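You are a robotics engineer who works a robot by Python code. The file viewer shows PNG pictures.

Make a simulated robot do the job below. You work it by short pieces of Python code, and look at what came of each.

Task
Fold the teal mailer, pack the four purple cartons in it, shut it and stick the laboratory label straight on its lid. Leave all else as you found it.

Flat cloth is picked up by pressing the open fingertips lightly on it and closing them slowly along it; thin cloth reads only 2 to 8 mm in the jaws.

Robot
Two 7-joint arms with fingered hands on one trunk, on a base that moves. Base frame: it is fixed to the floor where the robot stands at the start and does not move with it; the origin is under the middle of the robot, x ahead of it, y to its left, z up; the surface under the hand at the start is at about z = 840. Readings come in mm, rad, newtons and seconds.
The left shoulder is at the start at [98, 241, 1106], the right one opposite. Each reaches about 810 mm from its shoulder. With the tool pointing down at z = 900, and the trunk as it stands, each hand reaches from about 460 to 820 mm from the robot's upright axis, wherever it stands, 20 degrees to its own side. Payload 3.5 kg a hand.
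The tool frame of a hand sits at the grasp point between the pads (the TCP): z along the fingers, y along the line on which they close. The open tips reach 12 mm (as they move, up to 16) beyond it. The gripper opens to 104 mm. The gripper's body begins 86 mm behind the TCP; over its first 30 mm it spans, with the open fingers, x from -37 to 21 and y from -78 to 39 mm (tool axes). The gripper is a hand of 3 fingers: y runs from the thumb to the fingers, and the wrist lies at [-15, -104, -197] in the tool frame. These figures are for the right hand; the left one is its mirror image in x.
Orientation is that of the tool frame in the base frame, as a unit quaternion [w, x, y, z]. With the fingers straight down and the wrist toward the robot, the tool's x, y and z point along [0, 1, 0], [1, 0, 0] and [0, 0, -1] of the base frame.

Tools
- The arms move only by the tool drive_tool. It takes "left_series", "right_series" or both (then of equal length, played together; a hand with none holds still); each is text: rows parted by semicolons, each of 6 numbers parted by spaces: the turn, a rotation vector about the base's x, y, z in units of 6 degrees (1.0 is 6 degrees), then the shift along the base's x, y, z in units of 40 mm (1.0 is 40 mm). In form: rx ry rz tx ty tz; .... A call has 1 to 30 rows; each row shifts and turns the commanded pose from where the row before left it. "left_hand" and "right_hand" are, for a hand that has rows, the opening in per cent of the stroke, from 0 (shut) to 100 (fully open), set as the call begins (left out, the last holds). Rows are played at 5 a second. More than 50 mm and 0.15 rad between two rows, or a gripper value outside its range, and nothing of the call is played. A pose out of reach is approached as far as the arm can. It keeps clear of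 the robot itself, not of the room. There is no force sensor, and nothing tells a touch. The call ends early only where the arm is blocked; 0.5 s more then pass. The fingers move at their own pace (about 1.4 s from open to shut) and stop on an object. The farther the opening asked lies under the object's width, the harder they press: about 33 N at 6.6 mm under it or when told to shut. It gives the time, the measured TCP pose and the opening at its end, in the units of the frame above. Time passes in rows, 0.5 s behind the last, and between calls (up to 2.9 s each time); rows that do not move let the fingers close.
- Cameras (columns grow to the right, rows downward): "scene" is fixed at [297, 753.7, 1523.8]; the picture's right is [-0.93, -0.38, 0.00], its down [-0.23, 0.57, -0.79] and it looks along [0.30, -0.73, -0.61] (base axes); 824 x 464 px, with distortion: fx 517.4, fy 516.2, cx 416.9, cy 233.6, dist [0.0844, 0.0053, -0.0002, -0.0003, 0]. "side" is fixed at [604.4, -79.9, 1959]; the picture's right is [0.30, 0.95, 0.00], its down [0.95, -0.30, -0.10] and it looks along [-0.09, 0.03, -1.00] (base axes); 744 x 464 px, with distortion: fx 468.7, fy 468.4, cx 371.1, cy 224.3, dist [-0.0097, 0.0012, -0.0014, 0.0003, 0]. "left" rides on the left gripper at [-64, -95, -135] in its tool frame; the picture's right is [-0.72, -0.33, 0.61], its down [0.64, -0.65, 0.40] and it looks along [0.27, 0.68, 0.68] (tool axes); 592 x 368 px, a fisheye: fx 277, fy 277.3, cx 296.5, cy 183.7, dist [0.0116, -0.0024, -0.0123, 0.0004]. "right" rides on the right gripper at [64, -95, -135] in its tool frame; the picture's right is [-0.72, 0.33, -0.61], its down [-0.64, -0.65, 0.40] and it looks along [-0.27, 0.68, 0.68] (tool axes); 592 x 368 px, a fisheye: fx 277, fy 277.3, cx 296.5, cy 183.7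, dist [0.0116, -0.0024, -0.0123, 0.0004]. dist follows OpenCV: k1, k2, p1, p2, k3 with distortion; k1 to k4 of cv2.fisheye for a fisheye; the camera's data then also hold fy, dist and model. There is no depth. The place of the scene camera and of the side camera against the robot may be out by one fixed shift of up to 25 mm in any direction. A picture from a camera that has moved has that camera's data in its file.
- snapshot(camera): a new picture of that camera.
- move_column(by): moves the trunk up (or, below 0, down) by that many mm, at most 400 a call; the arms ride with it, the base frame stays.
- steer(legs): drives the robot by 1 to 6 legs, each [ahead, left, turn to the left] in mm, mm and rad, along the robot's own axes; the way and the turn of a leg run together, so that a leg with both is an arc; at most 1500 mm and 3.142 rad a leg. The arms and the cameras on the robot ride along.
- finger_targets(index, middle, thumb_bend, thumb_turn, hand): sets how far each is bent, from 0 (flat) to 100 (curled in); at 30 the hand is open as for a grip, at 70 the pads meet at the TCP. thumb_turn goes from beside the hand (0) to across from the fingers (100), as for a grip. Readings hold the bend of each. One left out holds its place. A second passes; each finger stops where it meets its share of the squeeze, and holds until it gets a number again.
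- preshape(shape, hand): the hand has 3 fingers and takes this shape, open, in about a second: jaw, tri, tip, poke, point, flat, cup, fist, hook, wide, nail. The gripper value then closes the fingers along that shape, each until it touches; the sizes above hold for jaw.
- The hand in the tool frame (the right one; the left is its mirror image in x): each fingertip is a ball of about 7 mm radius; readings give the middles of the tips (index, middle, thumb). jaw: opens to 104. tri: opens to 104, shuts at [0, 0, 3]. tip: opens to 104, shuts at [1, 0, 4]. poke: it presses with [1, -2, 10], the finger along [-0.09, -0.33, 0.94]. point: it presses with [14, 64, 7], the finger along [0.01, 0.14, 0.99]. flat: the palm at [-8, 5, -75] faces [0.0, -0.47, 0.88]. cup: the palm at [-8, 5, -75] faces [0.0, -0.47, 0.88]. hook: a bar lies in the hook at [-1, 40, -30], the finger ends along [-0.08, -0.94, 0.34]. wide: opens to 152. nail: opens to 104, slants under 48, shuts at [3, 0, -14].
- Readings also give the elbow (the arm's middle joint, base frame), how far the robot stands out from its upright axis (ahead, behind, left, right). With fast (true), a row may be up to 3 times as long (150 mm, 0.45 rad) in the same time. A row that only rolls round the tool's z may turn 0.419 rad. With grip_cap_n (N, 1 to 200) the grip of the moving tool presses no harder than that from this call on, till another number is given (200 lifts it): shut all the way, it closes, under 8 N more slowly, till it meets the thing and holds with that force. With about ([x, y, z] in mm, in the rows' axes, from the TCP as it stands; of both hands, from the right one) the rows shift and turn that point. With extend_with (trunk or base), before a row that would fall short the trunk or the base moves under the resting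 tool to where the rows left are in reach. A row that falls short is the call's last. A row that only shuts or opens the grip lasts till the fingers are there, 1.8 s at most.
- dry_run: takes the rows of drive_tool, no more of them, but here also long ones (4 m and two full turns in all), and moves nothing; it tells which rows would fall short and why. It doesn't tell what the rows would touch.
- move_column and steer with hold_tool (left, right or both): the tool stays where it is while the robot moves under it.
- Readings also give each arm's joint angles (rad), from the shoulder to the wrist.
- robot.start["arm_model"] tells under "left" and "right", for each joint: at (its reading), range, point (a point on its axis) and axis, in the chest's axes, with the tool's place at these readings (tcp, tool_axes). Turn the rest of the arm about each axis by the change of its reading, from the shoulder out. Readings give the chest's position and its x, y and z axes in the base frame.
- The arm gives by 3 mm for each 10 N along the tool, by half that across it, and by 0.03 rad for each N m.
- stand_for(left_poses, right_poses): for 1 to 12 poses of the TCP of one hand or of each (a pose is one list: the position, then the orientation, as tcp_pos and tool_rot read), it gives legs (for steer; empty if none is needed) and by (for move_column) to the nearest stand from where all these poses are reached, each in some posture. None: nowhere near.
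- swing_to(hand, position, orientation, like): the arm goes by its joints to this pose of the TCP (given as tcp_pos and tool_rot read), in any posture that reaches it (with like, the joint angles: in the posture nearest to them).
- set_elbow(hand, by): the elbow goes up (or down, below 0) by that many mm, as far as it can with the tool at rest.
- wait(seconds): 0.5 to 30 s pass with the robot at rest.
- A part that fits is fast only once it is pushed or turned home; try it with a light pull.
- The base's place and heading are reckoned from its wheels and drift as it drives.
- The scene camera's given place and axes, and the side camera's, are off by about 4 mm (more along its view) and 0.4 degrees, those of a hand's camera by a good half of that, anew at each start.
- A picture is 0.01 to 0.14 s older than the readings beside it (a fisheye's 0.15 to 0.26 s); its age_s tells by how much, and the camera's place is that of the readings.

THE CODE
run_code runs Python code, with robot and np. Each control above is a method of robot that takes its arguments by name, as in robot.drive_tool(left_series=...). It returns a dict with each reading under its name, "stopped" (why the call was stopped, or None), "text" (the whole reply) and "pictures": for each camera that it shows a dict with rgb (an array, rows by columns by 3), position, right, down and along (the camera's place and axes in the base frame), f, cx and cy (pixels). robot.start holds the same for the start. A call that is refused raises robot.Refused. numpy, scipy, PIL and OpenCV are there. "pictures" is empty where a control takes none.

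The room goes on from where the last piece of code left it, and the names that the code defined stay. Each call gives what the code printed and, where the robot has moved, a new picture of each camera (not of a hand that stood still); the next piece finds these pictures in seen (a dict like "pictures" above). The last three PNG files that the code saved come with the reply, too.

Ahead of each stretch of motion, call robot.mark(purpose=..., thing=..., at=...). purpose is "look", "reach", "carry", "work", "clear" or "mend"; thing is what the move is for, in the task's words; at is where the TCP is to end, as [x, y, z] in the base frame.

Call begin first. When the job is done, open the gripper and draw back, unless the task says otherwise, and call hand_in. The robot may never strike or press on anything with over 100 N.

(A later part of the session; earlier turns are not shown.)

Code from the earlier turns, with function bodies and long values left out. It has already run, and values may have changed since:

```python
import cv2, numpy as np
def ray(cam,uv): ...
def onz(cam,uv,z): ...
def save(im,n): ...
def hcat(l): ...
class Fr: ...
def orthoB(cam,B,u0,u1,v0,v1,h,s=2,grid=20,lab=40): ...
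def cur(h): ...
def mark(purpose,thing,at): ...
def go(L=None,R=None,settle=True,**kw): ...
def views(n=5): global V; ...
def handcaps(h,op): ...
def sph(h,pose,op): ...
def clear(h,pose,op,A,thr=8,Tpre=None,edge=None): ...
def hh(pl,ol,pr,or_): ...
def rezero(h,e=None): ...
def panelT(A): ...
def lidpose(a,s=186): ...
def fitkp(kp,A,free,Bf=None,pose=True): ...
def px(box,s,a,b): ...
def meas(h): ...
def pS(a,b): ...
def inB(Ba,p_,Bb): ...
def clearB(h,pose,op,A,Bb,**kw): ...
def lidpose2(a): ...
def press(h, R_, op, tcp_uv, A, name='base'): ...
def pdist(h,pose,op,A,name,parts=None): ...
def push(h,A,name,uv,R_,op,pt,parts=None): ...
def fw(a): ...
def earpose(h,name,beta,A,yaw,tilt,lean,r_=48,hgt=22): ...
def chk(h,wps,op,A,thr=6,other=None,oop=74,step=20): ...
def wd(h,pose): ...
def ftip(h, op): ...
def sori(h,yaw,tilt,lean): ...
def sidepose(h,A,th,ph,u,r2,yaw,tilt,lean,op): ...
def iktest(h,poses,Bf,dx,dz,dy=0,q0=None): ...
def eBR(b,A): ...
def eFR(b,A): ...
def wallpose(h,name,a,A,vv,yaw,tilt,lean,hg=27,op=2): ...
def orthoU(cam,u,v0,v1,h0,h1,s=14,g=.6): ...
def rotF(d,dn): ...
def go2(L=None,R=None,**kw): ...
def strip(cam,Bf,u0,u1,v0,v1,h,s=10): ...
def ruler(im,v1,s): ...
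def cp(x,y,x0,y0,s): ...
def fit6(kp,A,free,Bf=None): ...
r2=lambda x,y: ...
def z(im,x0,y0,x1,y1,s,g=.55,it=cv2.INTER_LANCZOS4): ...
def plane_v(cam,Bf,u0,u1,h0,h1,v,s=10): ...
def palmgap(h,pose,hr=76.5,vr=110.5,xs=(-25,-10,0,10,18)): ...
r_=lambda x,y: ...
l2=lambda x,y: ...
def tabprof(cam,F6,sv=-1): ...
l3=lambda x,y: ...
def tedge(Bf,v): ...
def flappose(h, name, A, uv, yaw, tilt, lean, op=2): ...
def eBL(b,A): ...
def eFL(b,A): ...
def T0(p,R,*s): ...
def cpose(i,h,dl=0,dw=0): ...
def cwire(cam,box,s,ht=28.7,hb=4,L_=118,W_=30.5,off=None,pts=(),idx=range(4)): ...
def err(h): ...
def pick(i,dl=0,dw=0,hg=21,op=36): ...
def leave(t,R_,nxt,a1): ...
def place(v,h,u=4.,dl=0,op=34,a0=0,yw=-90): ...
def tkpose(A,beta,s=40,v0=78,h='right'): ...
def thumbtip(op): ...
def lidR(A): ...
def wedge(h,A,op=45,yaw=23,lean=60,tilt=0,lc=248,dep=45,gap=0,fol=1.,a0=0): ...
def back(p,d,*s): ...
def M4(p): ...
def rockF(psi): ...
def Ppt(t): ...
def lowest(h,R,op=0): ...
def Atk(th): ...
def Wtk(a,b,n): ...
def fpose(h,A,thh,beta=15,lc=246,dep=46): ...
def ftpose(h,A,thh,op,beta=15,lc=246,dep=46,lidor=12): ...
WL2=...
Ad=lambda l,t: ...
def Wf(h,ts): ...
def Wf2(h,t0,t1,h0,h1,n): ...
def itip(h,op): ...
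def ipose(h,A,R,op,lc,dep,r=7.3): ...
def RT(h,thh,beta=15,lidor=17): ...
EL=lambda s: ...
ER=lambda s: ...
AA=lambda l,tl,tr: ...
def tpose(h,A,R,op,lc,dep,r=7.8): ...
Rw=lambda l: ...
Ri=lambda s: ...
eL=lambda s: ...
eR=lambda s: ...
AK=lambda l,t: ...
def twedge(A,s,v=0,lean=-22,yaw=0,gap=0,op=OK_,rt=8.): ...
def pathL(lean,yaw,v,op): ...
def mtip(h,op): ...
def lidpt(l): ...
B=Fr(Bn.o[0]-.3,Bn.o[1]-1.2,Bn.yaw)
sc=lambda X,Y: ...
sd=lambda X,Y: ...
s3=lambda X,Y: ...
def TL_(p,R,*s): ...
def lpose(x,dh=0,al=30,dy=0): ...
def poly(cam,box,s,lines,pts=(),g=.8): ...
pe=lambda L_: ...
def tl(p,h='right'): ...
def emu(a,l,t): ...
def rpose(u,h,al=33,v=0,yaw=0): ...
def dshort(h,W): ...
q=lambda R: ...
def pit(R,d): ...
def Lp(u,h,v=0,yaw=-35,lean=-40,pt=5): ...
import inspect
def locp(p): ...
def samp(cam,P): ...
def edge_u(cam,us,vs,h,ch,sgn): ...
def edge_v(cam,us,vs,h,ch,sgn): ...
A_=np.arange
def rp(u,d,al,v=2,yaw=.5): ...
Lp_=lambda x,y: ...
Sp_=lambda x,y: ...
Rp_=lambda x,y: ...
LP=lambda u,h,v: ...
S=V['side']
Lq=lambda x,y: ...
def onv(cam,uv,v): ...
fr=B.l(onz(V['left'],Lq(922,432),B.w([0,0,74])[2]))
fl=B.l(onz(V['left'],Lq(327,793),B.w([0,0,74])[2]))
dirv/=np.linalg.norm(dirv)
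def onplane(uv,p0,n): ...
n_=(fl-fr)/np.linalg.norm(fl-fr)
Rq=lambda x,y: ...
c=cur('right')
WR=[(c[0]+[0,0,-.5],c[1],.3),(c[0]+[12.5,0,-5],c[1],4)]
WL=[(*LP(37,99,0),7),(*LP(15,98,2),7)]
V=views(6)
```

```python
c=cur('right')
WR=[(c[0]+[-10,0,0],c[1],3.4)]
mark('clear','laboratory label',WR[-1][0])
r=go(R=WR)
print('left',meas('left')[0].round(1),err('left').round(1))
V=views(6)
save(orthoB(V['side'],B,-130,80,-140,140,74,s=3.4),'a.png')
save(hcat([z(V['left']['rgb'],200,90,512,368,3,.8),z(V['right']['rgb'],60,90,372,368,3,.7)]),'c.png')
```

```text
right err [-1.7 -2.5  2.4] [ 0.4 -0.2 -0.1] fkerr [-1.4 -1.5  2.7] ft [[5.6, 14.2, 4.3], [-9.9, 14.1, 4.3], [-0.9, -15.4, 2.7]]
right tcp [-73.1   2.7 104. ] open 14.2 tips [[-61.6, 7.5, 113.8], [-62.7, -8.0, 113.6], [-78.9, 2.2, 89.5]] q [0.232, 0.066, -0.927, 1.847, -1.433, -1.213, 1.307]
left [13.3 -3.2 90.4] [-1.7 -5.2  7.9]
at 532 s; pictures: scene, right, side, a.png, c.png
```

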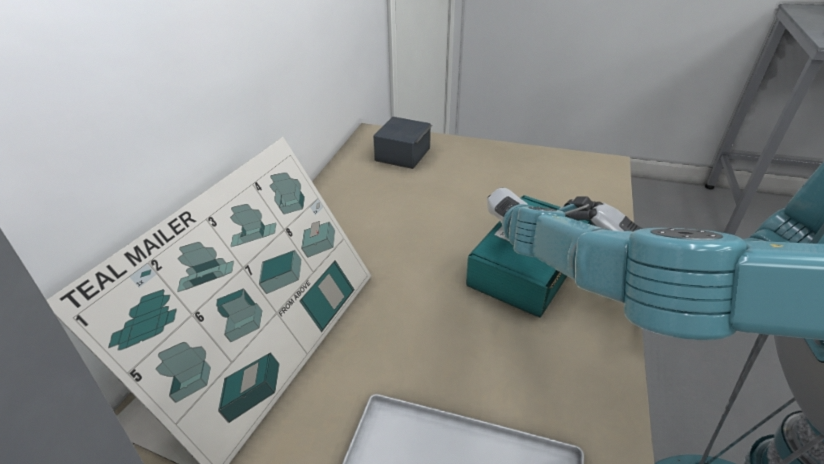

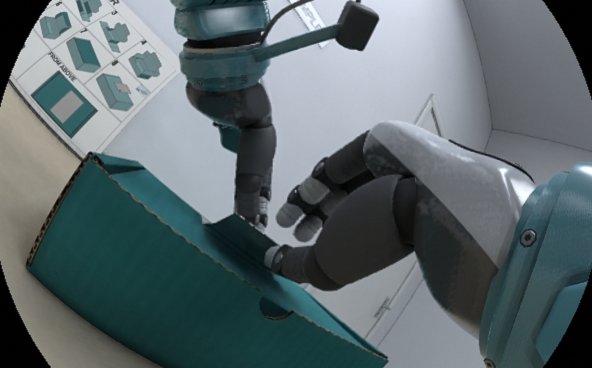

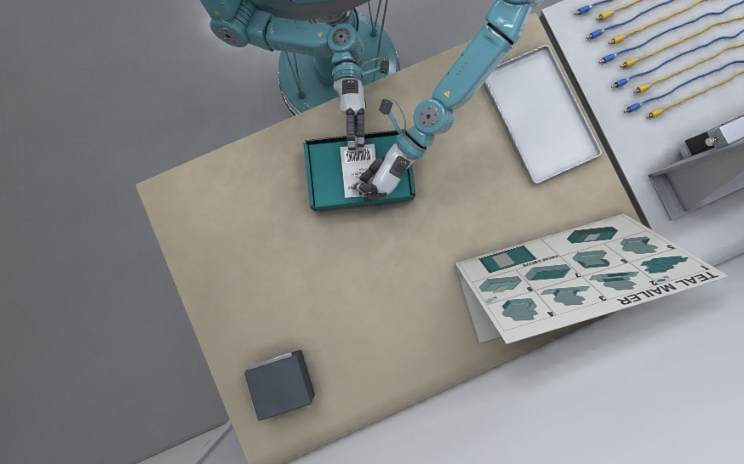

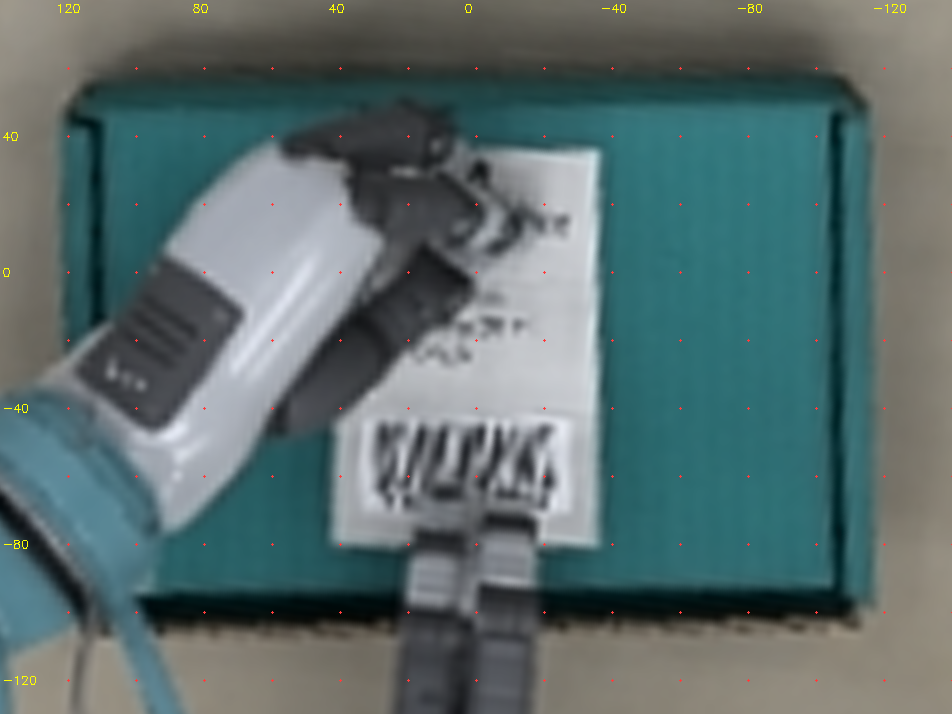

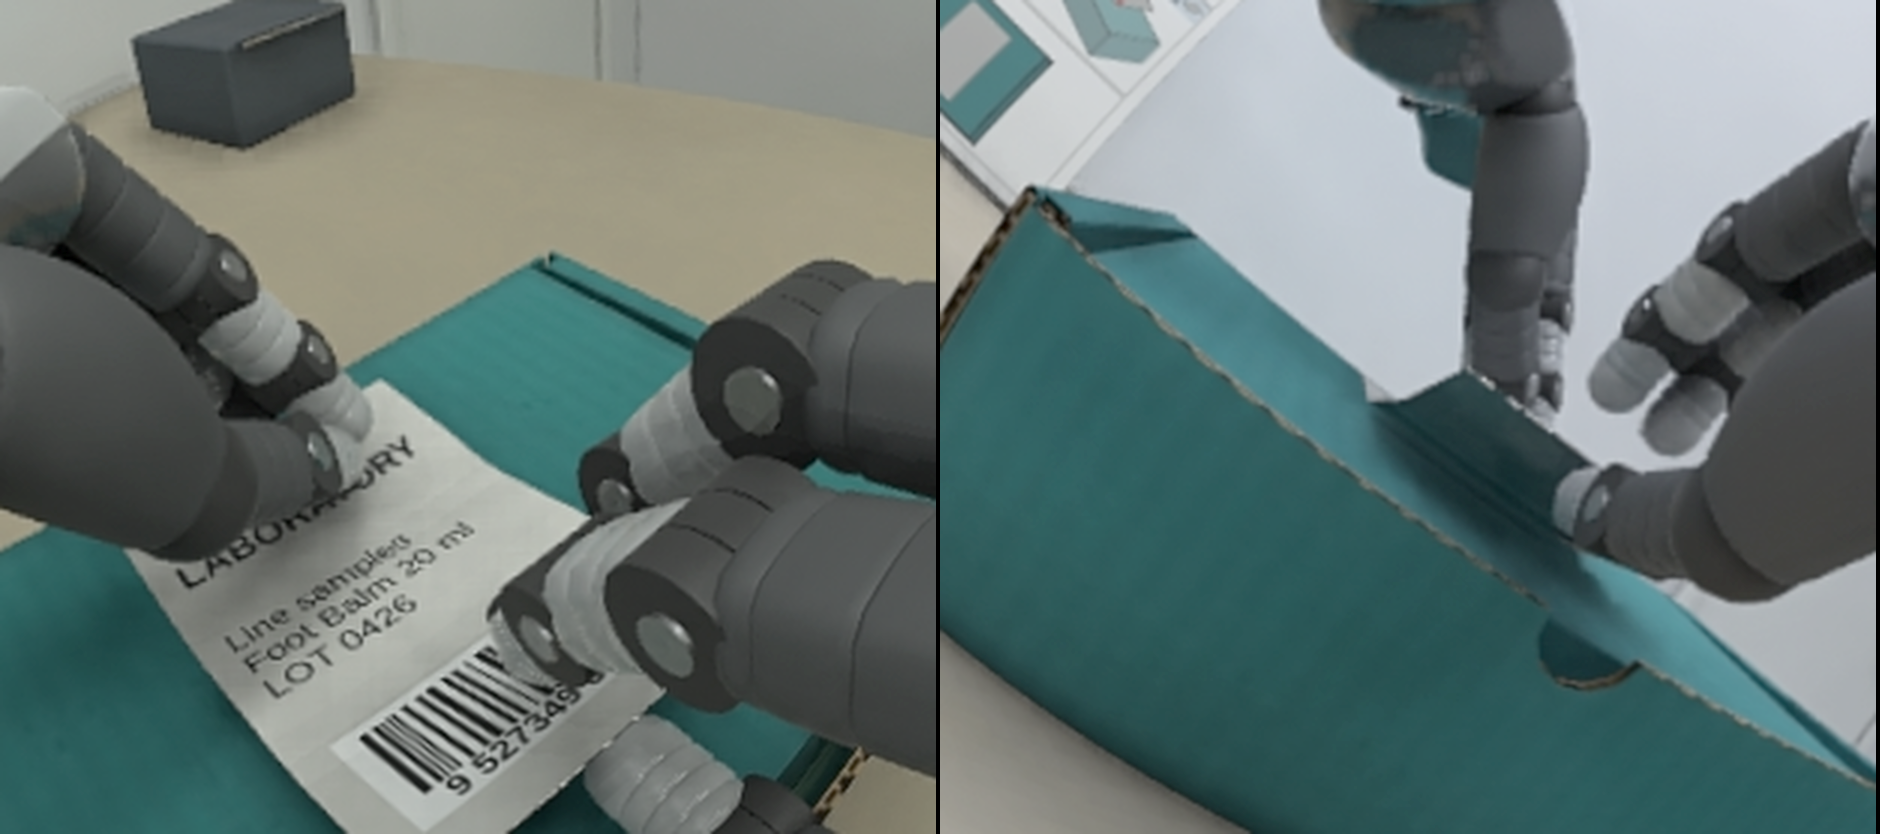

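```python
B_old=B
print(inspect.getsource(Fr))
c=cur('right')
WR=[(c[0]+[-12,0,1],c[1],6),(c[0]+[-26,-8,18],c[1],12),(*rpose(-95,150,30,v=-70,yaw=0),35),(*rpose(-85,185,26,v=-170,yaw=0),40)]
print(dshort('right',WR))
WL=[(*LP(15,98,2),16),(*LP(-24,100,2),20),(*LP(-24,89,2),11),(*LP(-24,83,2),2)]
WL2=[(*LP(-24,97,2),14),(*LP(-62,97,2),20),(*LP(-62,89,2),8),(*LP(-62,83,2),2)]
print(dshort('left',WL+WL2))
for w in WR: print(hh(cur('left'),0,w[:2],14),hh(LP(-62,89,2),0,w[:2],60))
```

```text
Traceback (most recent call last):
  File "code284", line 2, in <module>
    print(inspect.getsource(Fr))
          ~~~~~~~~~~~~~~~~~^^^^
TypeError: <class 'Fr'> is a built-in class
at 532 s; pictures: none, as the robot has not moved
```

```python
c=cur('right')
WR=[(c[0]+[-12,0,1],c[1],6),(c[0]+[-26,-8,18],c[1],12),(*rpose(-95,150,30,v=-70,yaw=0),35),(*rpose(-85,185,26,v=-170,yaw=0),40)]
print(dshort('right',WR))
WL=[(*LP(15,98,2),16),(*LP(-24,100,2),20),(*LP(-24,89,2),11),(*LP(-24,83,2),2)]
WL2=[(*LP(-24,97,2),14),(*LP(-62,97,2),20),(*LP(-62,89,2),8),(*LP(-62,83,2),2)]
print(dshort('left',WL+WL2))
for w in WR: print(hh(cur('left'),0,w[:2],14),hh(LP(-62,89,2),0,w[:2],60))
```

```text
11: every row is in reach
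14: every row is in reach
('cam', 'i', 32.4) ('i', 'i', 5.4)
('cam', 'i', 33.9) ('i', 'i', 22.1)
('cam', 'i', 91.1) ('i', 't', 72.3)
('cam', 'cam', 183.6) ('cam', 'cam', 144.0)
at 532 s; pictures: scene, side
```

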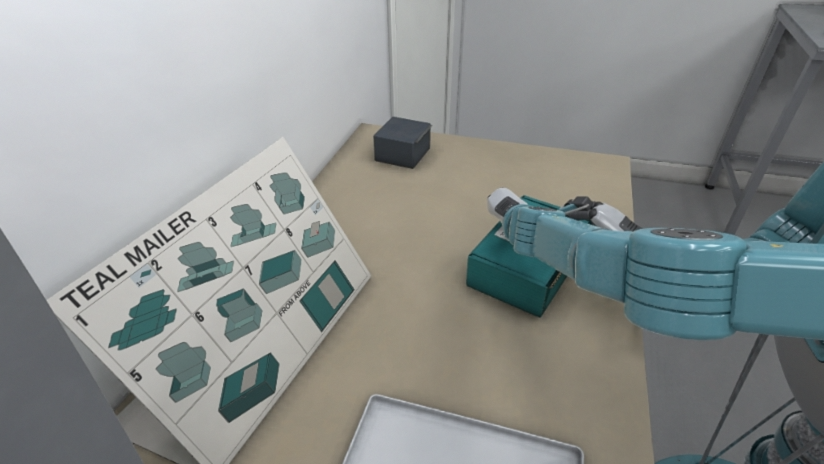

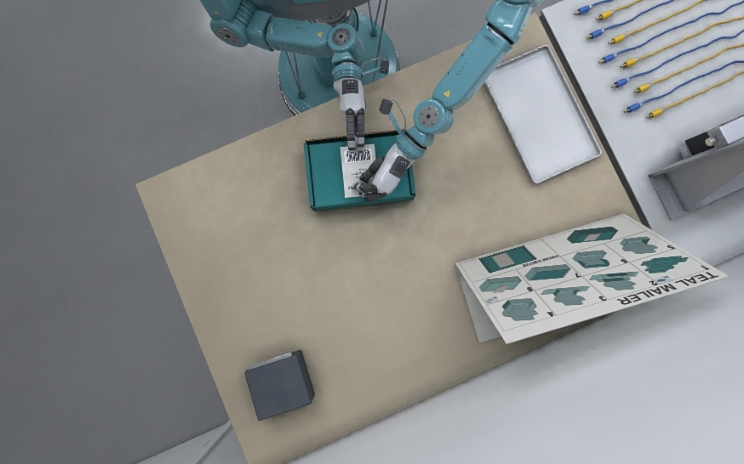

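```python
mark('clear','laboratory label',WR[-1][0])
r=go(R=WR[:2],quiet=True)
r=go(R=WR[2:],rh=75)
print('left',meas('left')[0].round(1),err('left').round(1))
V=views(6)
save(orthoB(V['side'],B,-130,80,-140,140,74,s=3.4),'a.png')
save(hcat([z(V['left']['rgb'],200,90,512,368,3,.8),z(V['right']['rgb'],0,90,312,368,3,.7)]),'c.png')
```

```text
right err [-2.7 -2.8  4.4] [ 0.3 -0.2 -0. ] fkerr [-3.5 -2.3  4.7] ft [[6.0, 46.0, 3.8], [-10.2, 45.9, 4.1], [-0.5, -46.9, 3.1]]
right tcp [ -90.4 -170.8  190.7] open 79.8 tips [[-66.9, -165.0, 230.5], [-66.7, -181.2, 230.2], [-108.0, -171.1, 147.1]] q [-0.003, 0.653, -0.649, 2.471, -1.194, -1.126, 1.297]
left [13.3 -3.2 90.4] [-1.7 -5.2  7.9]
at 535 s; pictures: scene, right, side, a.png, c.png
```

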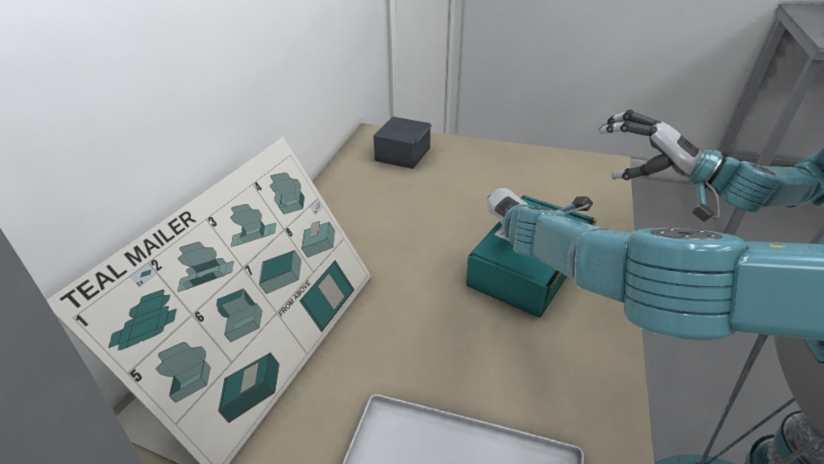

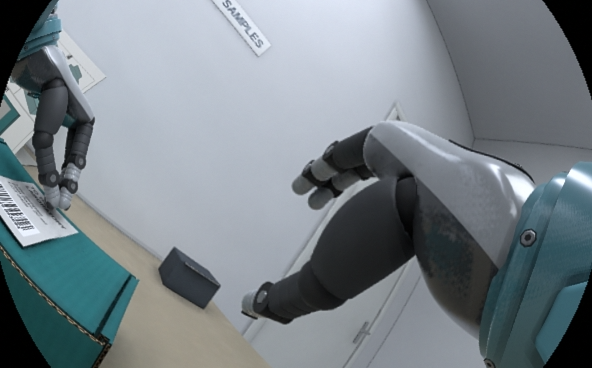

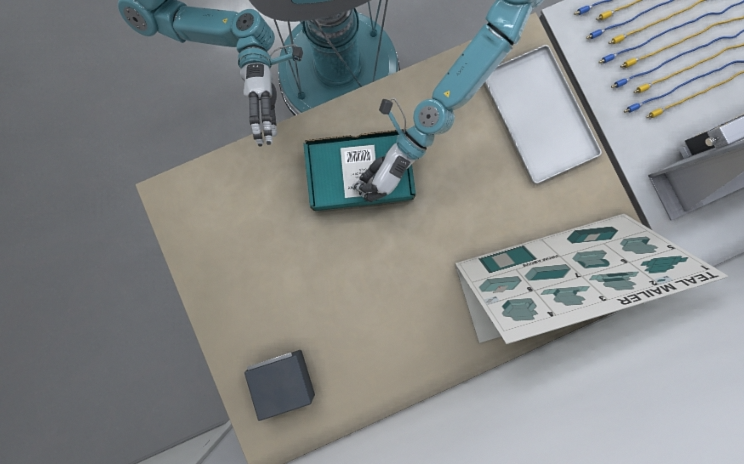

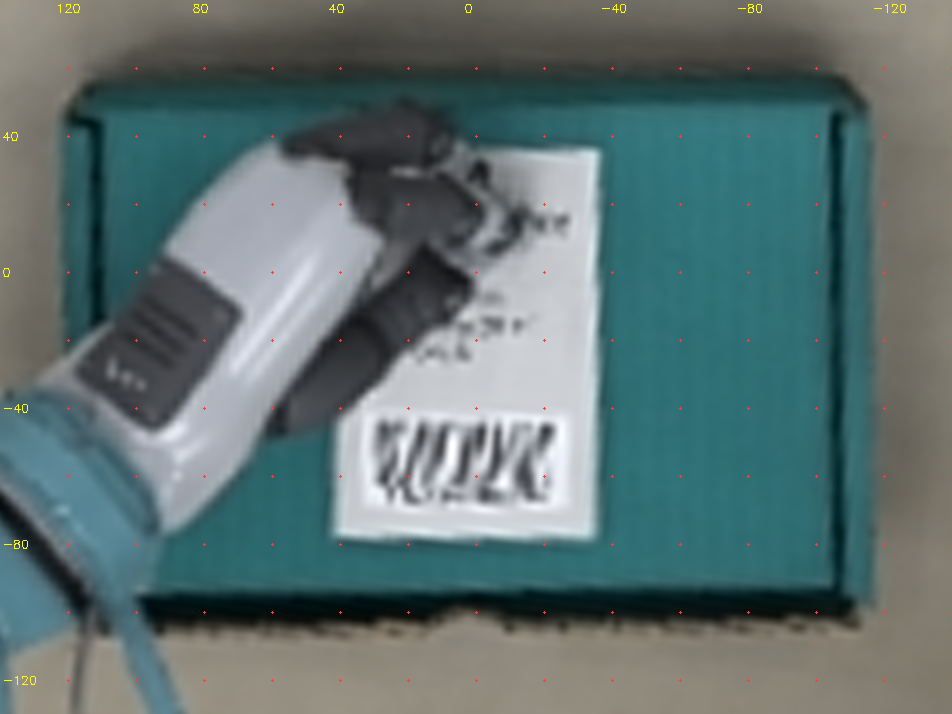

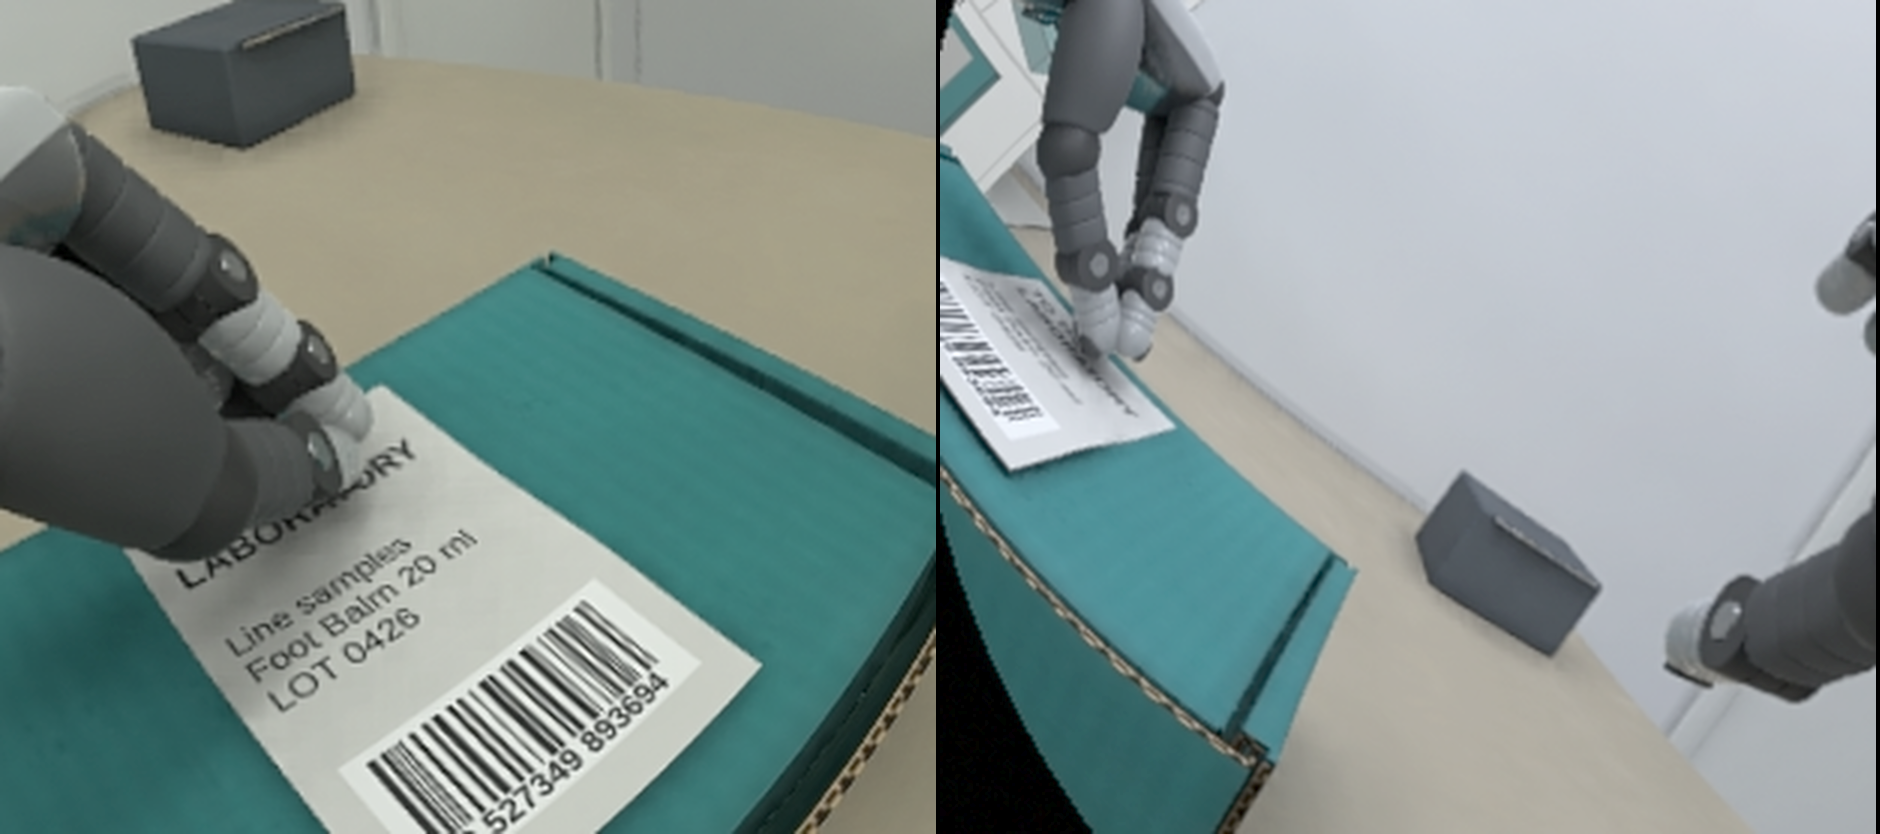

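```python
WL=[(*LP(14,96,2),14),(*LP(-6,100,1),22),(*LP(-25,96,1),22),(*LP(-25,88,1),8),(*LP(-25,81.5,1),2.2)]
mark('work','laboratory label',WL[-1][0])
r=go(L=WL)
V=views(6)
save(orthoB(V['side'],B,-130,80,-140,140,74,s=3.4),'a.png')
save(hcat([z(V['left']['rgb'],200,90,512,368,3,.8),z(V['right']['rgb'],0,150,156,290,6,.7)]),'c.png')
```

```text
left err [-0.3 -4.8  7.3] [-0.4 -0.1 -0.6] fkerr [-1.5 -5.1  7.3] ft [[-6.8, 2.6, 4.1], [11.4, 0.1, 2.3], [0.4, -4.2, 1.7]]
left tcp [-25.3  -3.8  88.8] open 0.0 tips [[-25.2, -12.0, 90.2], [-20.9, 3.1, 80.5], [-29.0, -3.4, 86.2]] q [1.651, 0.347, -2.054, 1.513, -0.087, -0.119, 2.416]
at 537 s; pictures: scene, left, side, a.png, c.png
```

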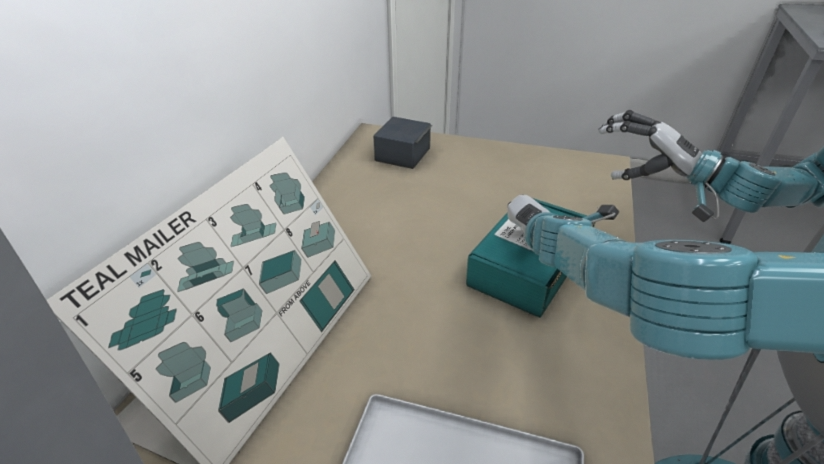

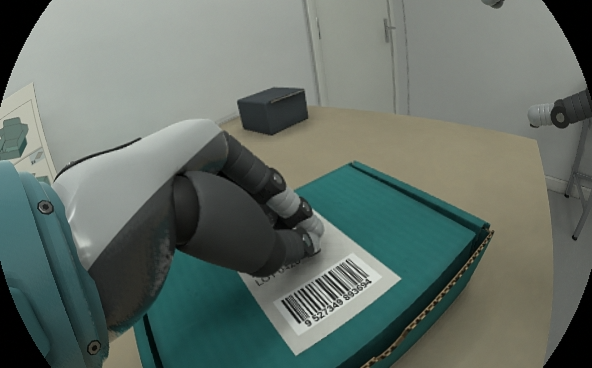

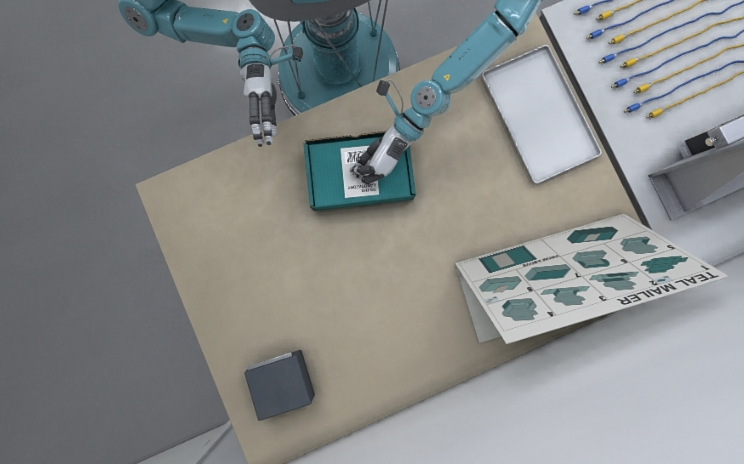

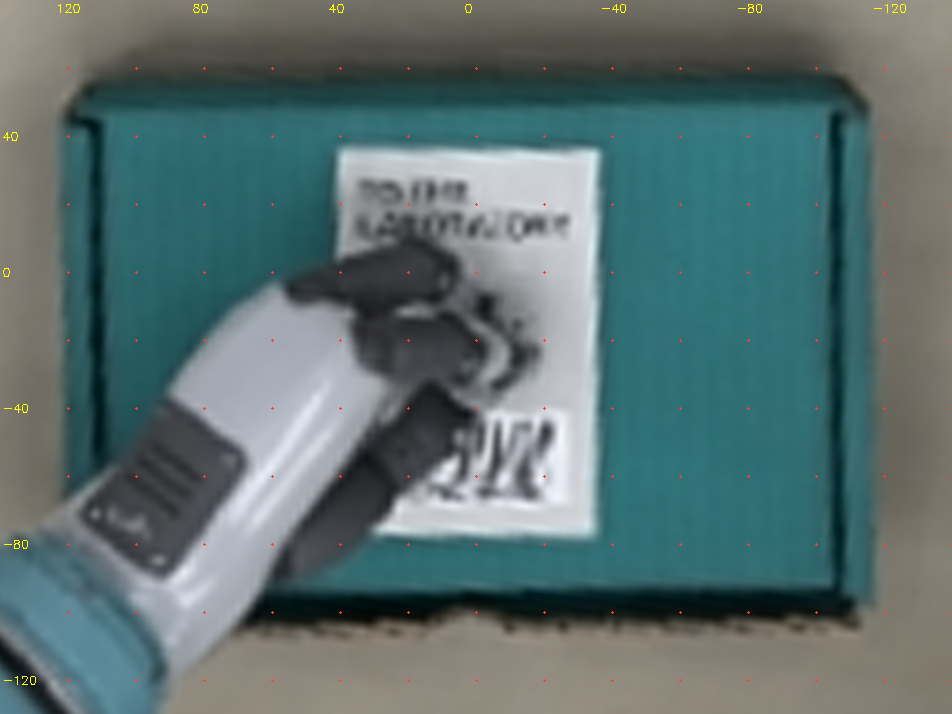

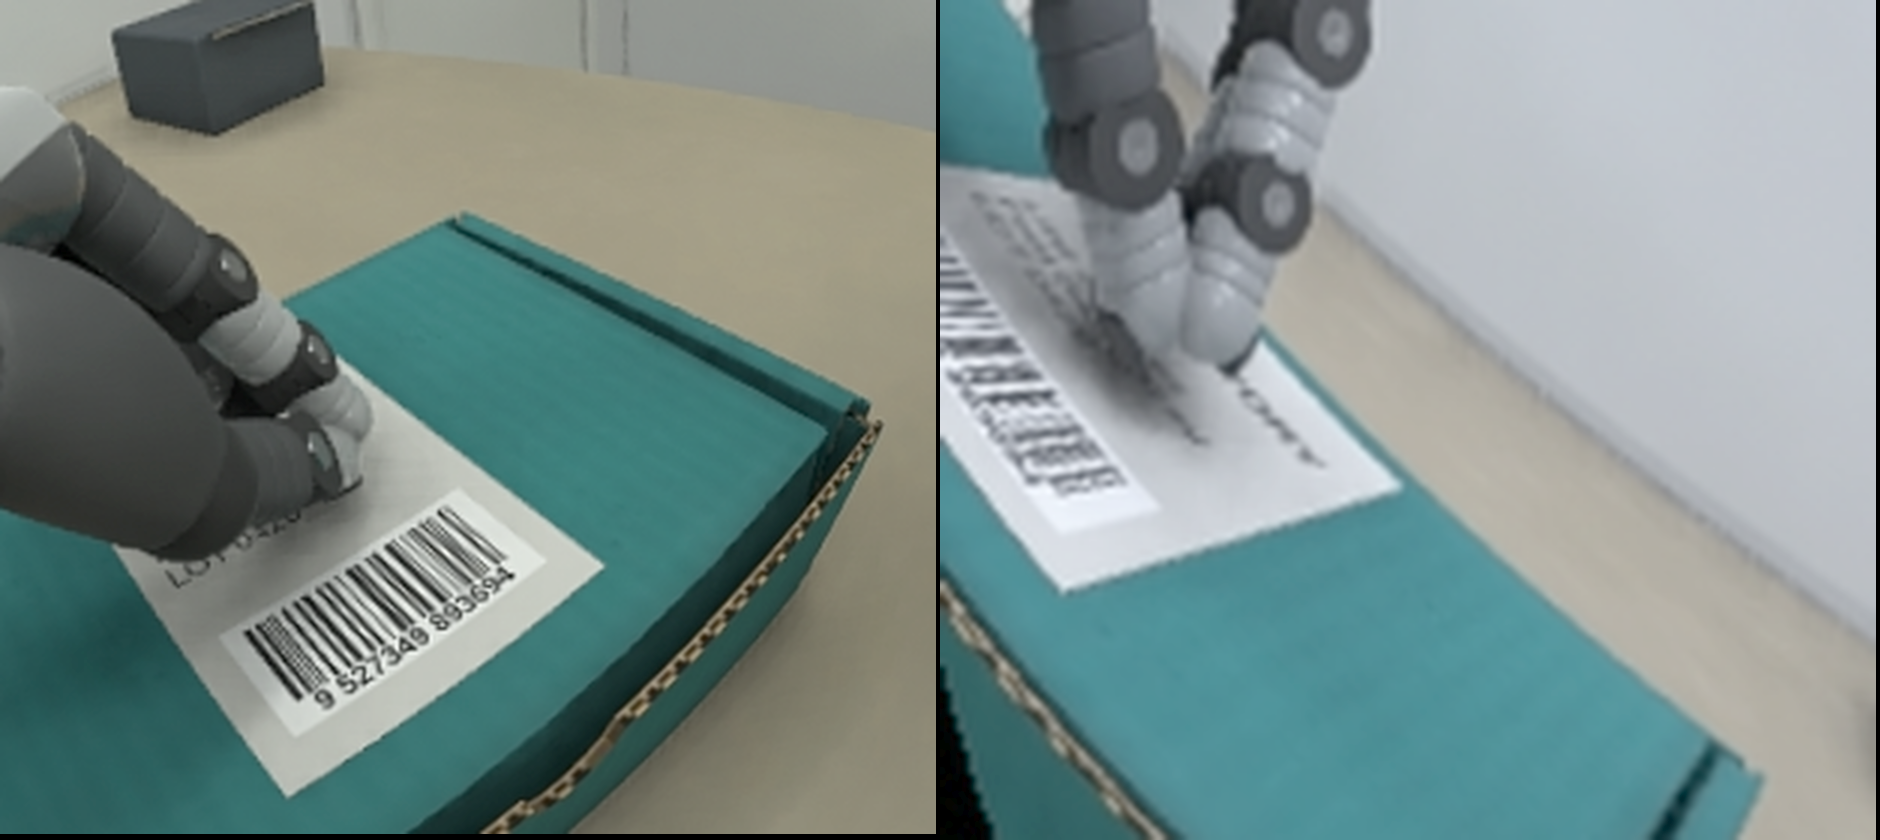

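```python
def dab(u,v,hc,dwell=3):
    u-=3.6;v-=2
    return [(*LP(u,hc+6,v),24),(*LP(u,hc-2,v),8),(*LP(u,hc-7,v),2.6),(*LP(u,hc-7.3,v),.3/dwell+1e-4)]
def up(h):
    c=cur('left');return (np.array([c[0][0],c[0][1],h]),c[1],20)
d1=dab(-61,22,87);d2=dab(-61,-17,87)
WL=[up(95)]+d1+[(d1[0][0],d1[0][1],20)]+d2
print(dshort('left',WL),hh(d2[-1][:2],0,cur('right'),78))
mark('work','laboratory label',WL[-1][0])
r=go(L=WL)
V=views(6)
save(orthoB(V['side'],B,-130,80,-140,140,74,s=3.4),'a.png')
save(hcat([z(V['left']['rgb'],200,90,512,368,3,.8),z(V['right']['rgb'],0,150,156,290,6,.7)]),'c.png')
```

```text
18: every row is in reach ('cam', 'cam', 122.1)
left err [-1.4 -4.8  6.7] [-0.5 -0.1 -0.6] fkerr [-2.1 -6.4  7.1] ft [[-6.8, 2.6, 4.1], [10.5, -0.7, 0.8], [0.4, -4.2, 1.7]]
left tcp [-66.  -23.8  86.4] open 0.0 tips [[-65.9, -32.0, 87.8], [-62.8, -16.4, 79.6], [-69.7, -23.4, 83.8]] q [1.67, 0.354, -2.086, 1.691, -0.12, -0.283, 2.459]
at 541 s; pictures: scene, left, side, a.png, c.png
```

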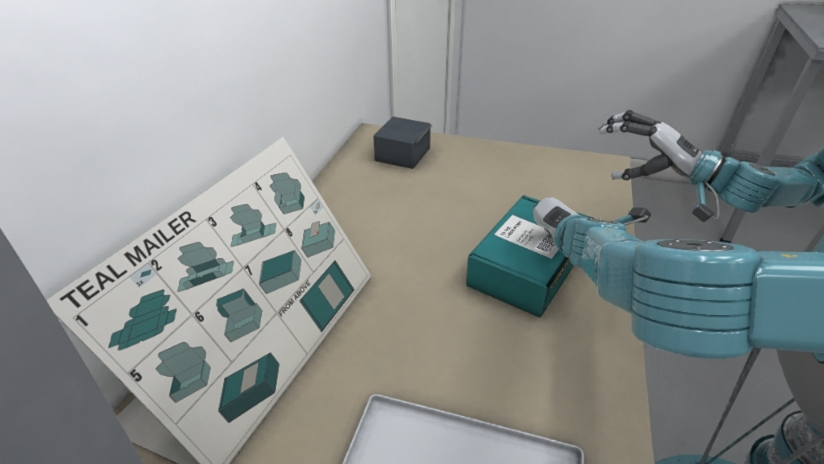

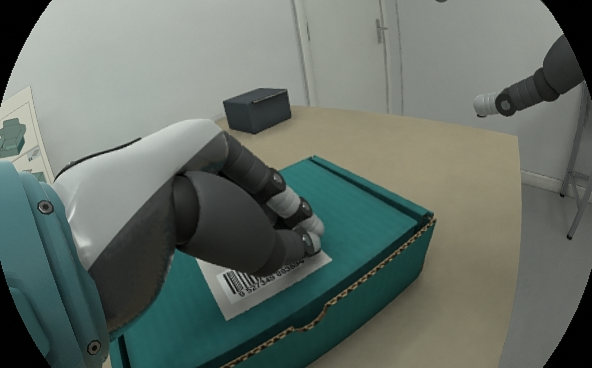

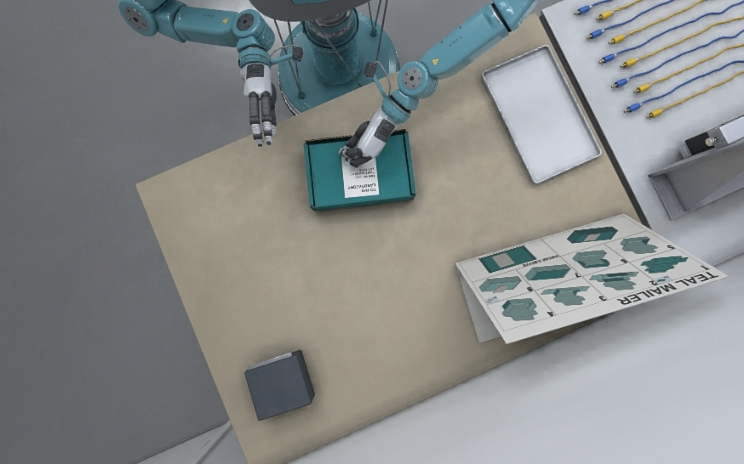

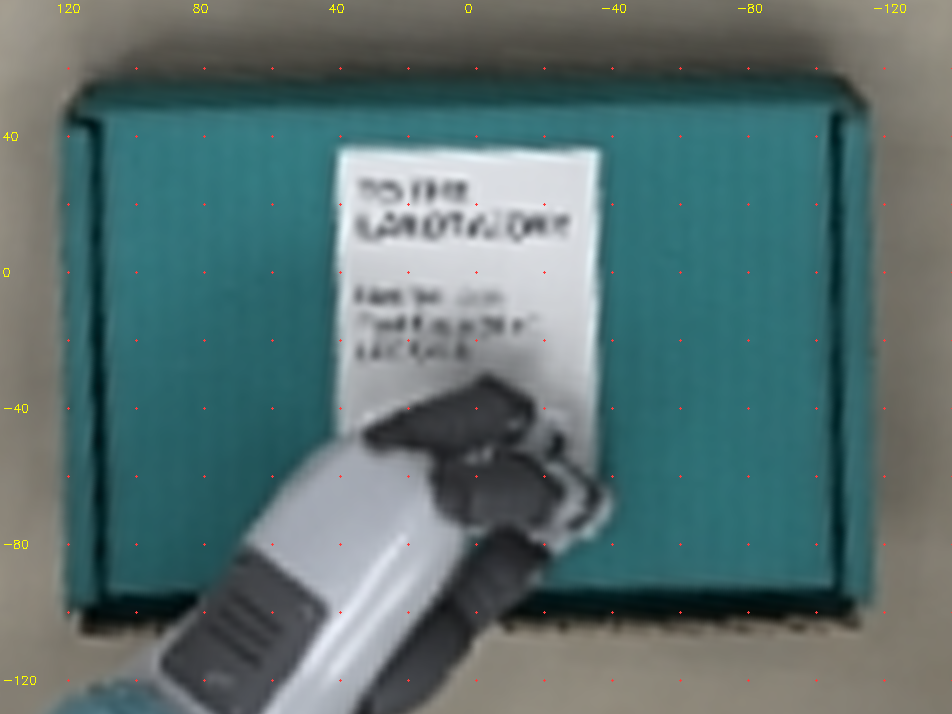

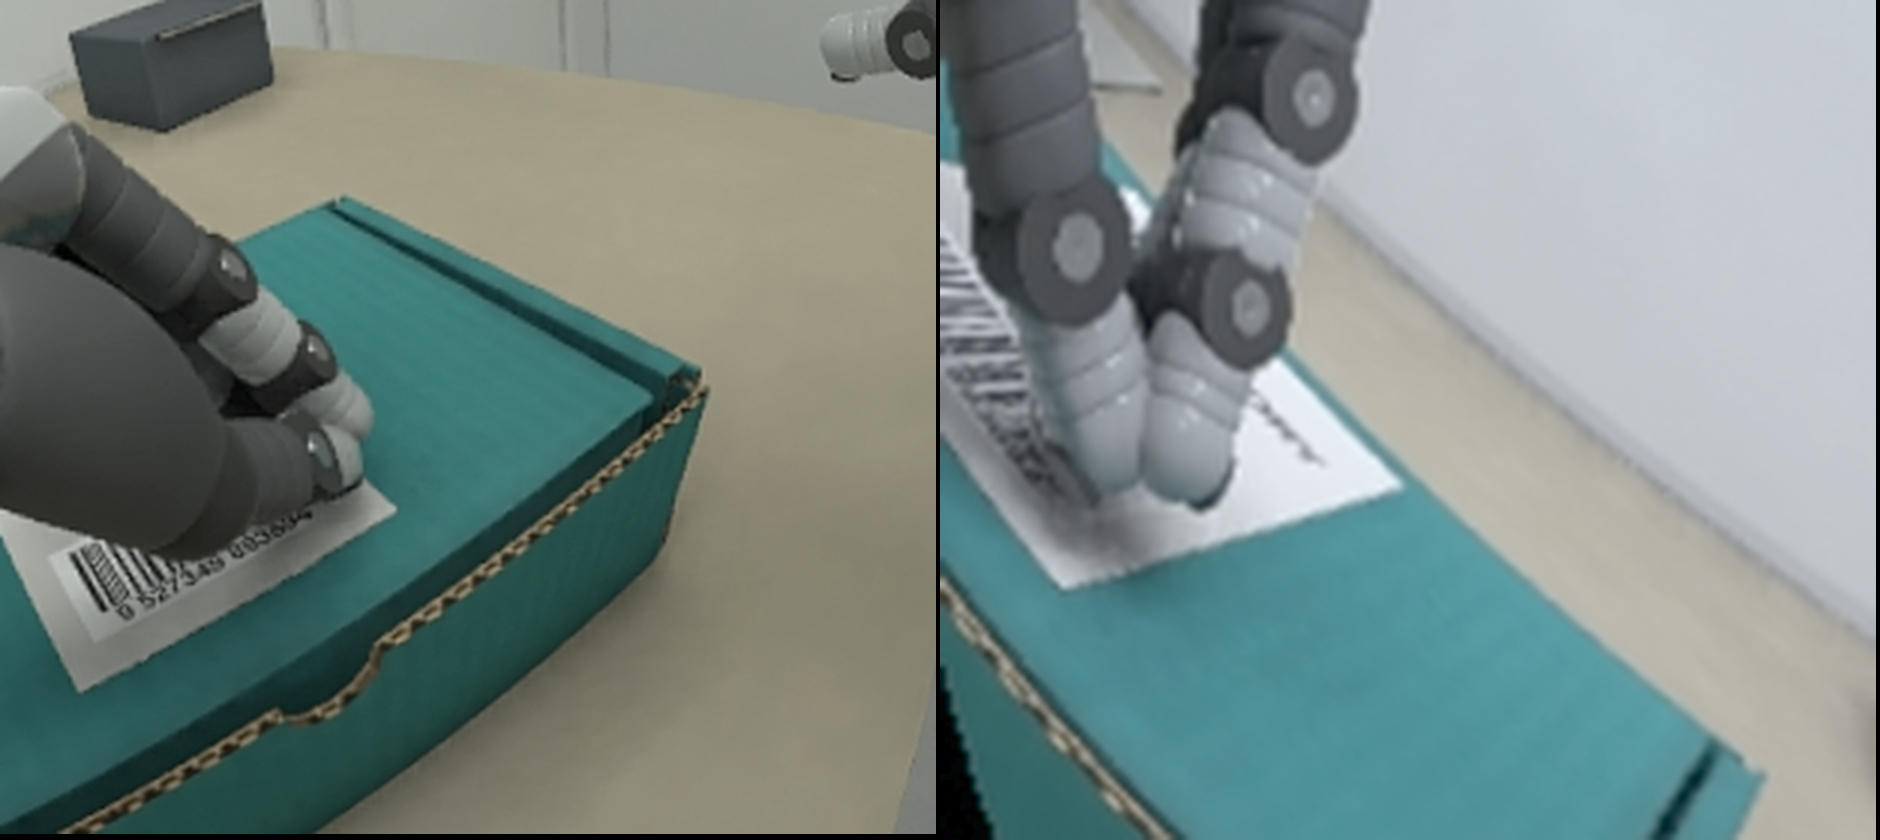

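```python
d1=dab(20,-17,90.3);d2=dab(20,22,90.3)
mid=(*LP(-22,101,-19),26)
WL=[up(94),mid]+d1+[(d1[0][0],d1[0][1],20)]+d2
WO=[(*LP(14,108,26),13),(*LP(0,150,70),30),(*LP(-40,185,150),40)]
print(dshort('left',WL+WO))
mark('work','laboratory label',WL[-1][0])
r=go(L=WL)
V=views(4)
save(orthoB(V['side'],B,-130,80,-140,140,74,s=3.4),'a.png')
save(hcat([z(V['left']['rgb'],200,90,512,368,3,.8),z(V['right']['rgb'],0,150,156,290,6,.7)]),'c.png')
print(lowest('left',WO[0][1],75),lowest('left',WO[0][1],0))
```

```text
28: every row is in reach
left err [-0.7 -4.4  7.8] [-0.6 -0.  -0.6] fkerr [-2.6 -5.3  7.2] ft [[-6.8, 2.6, 4.1], [9.8, -2.7, 0.6], [0.4, -4.2, 1.7]]
left tcp [15.7 15.6 90.8] open 0.0 tips [[15.8, 7.4, 92.2], [16.8, 23.1, 84.0], [12.0, 16.0, 88.2]] q [1.63, 0.302, -2.033, 1.292, -0.098, 0.056, 2.428]
(array([-42.35815296,  10.22405367, -21.93250179]), 't') (array([ 10.89040333,   3.89062062, -14.41567169]), 'm')
at 545 s; pictures: scene, left, side, a.png, c.png
```

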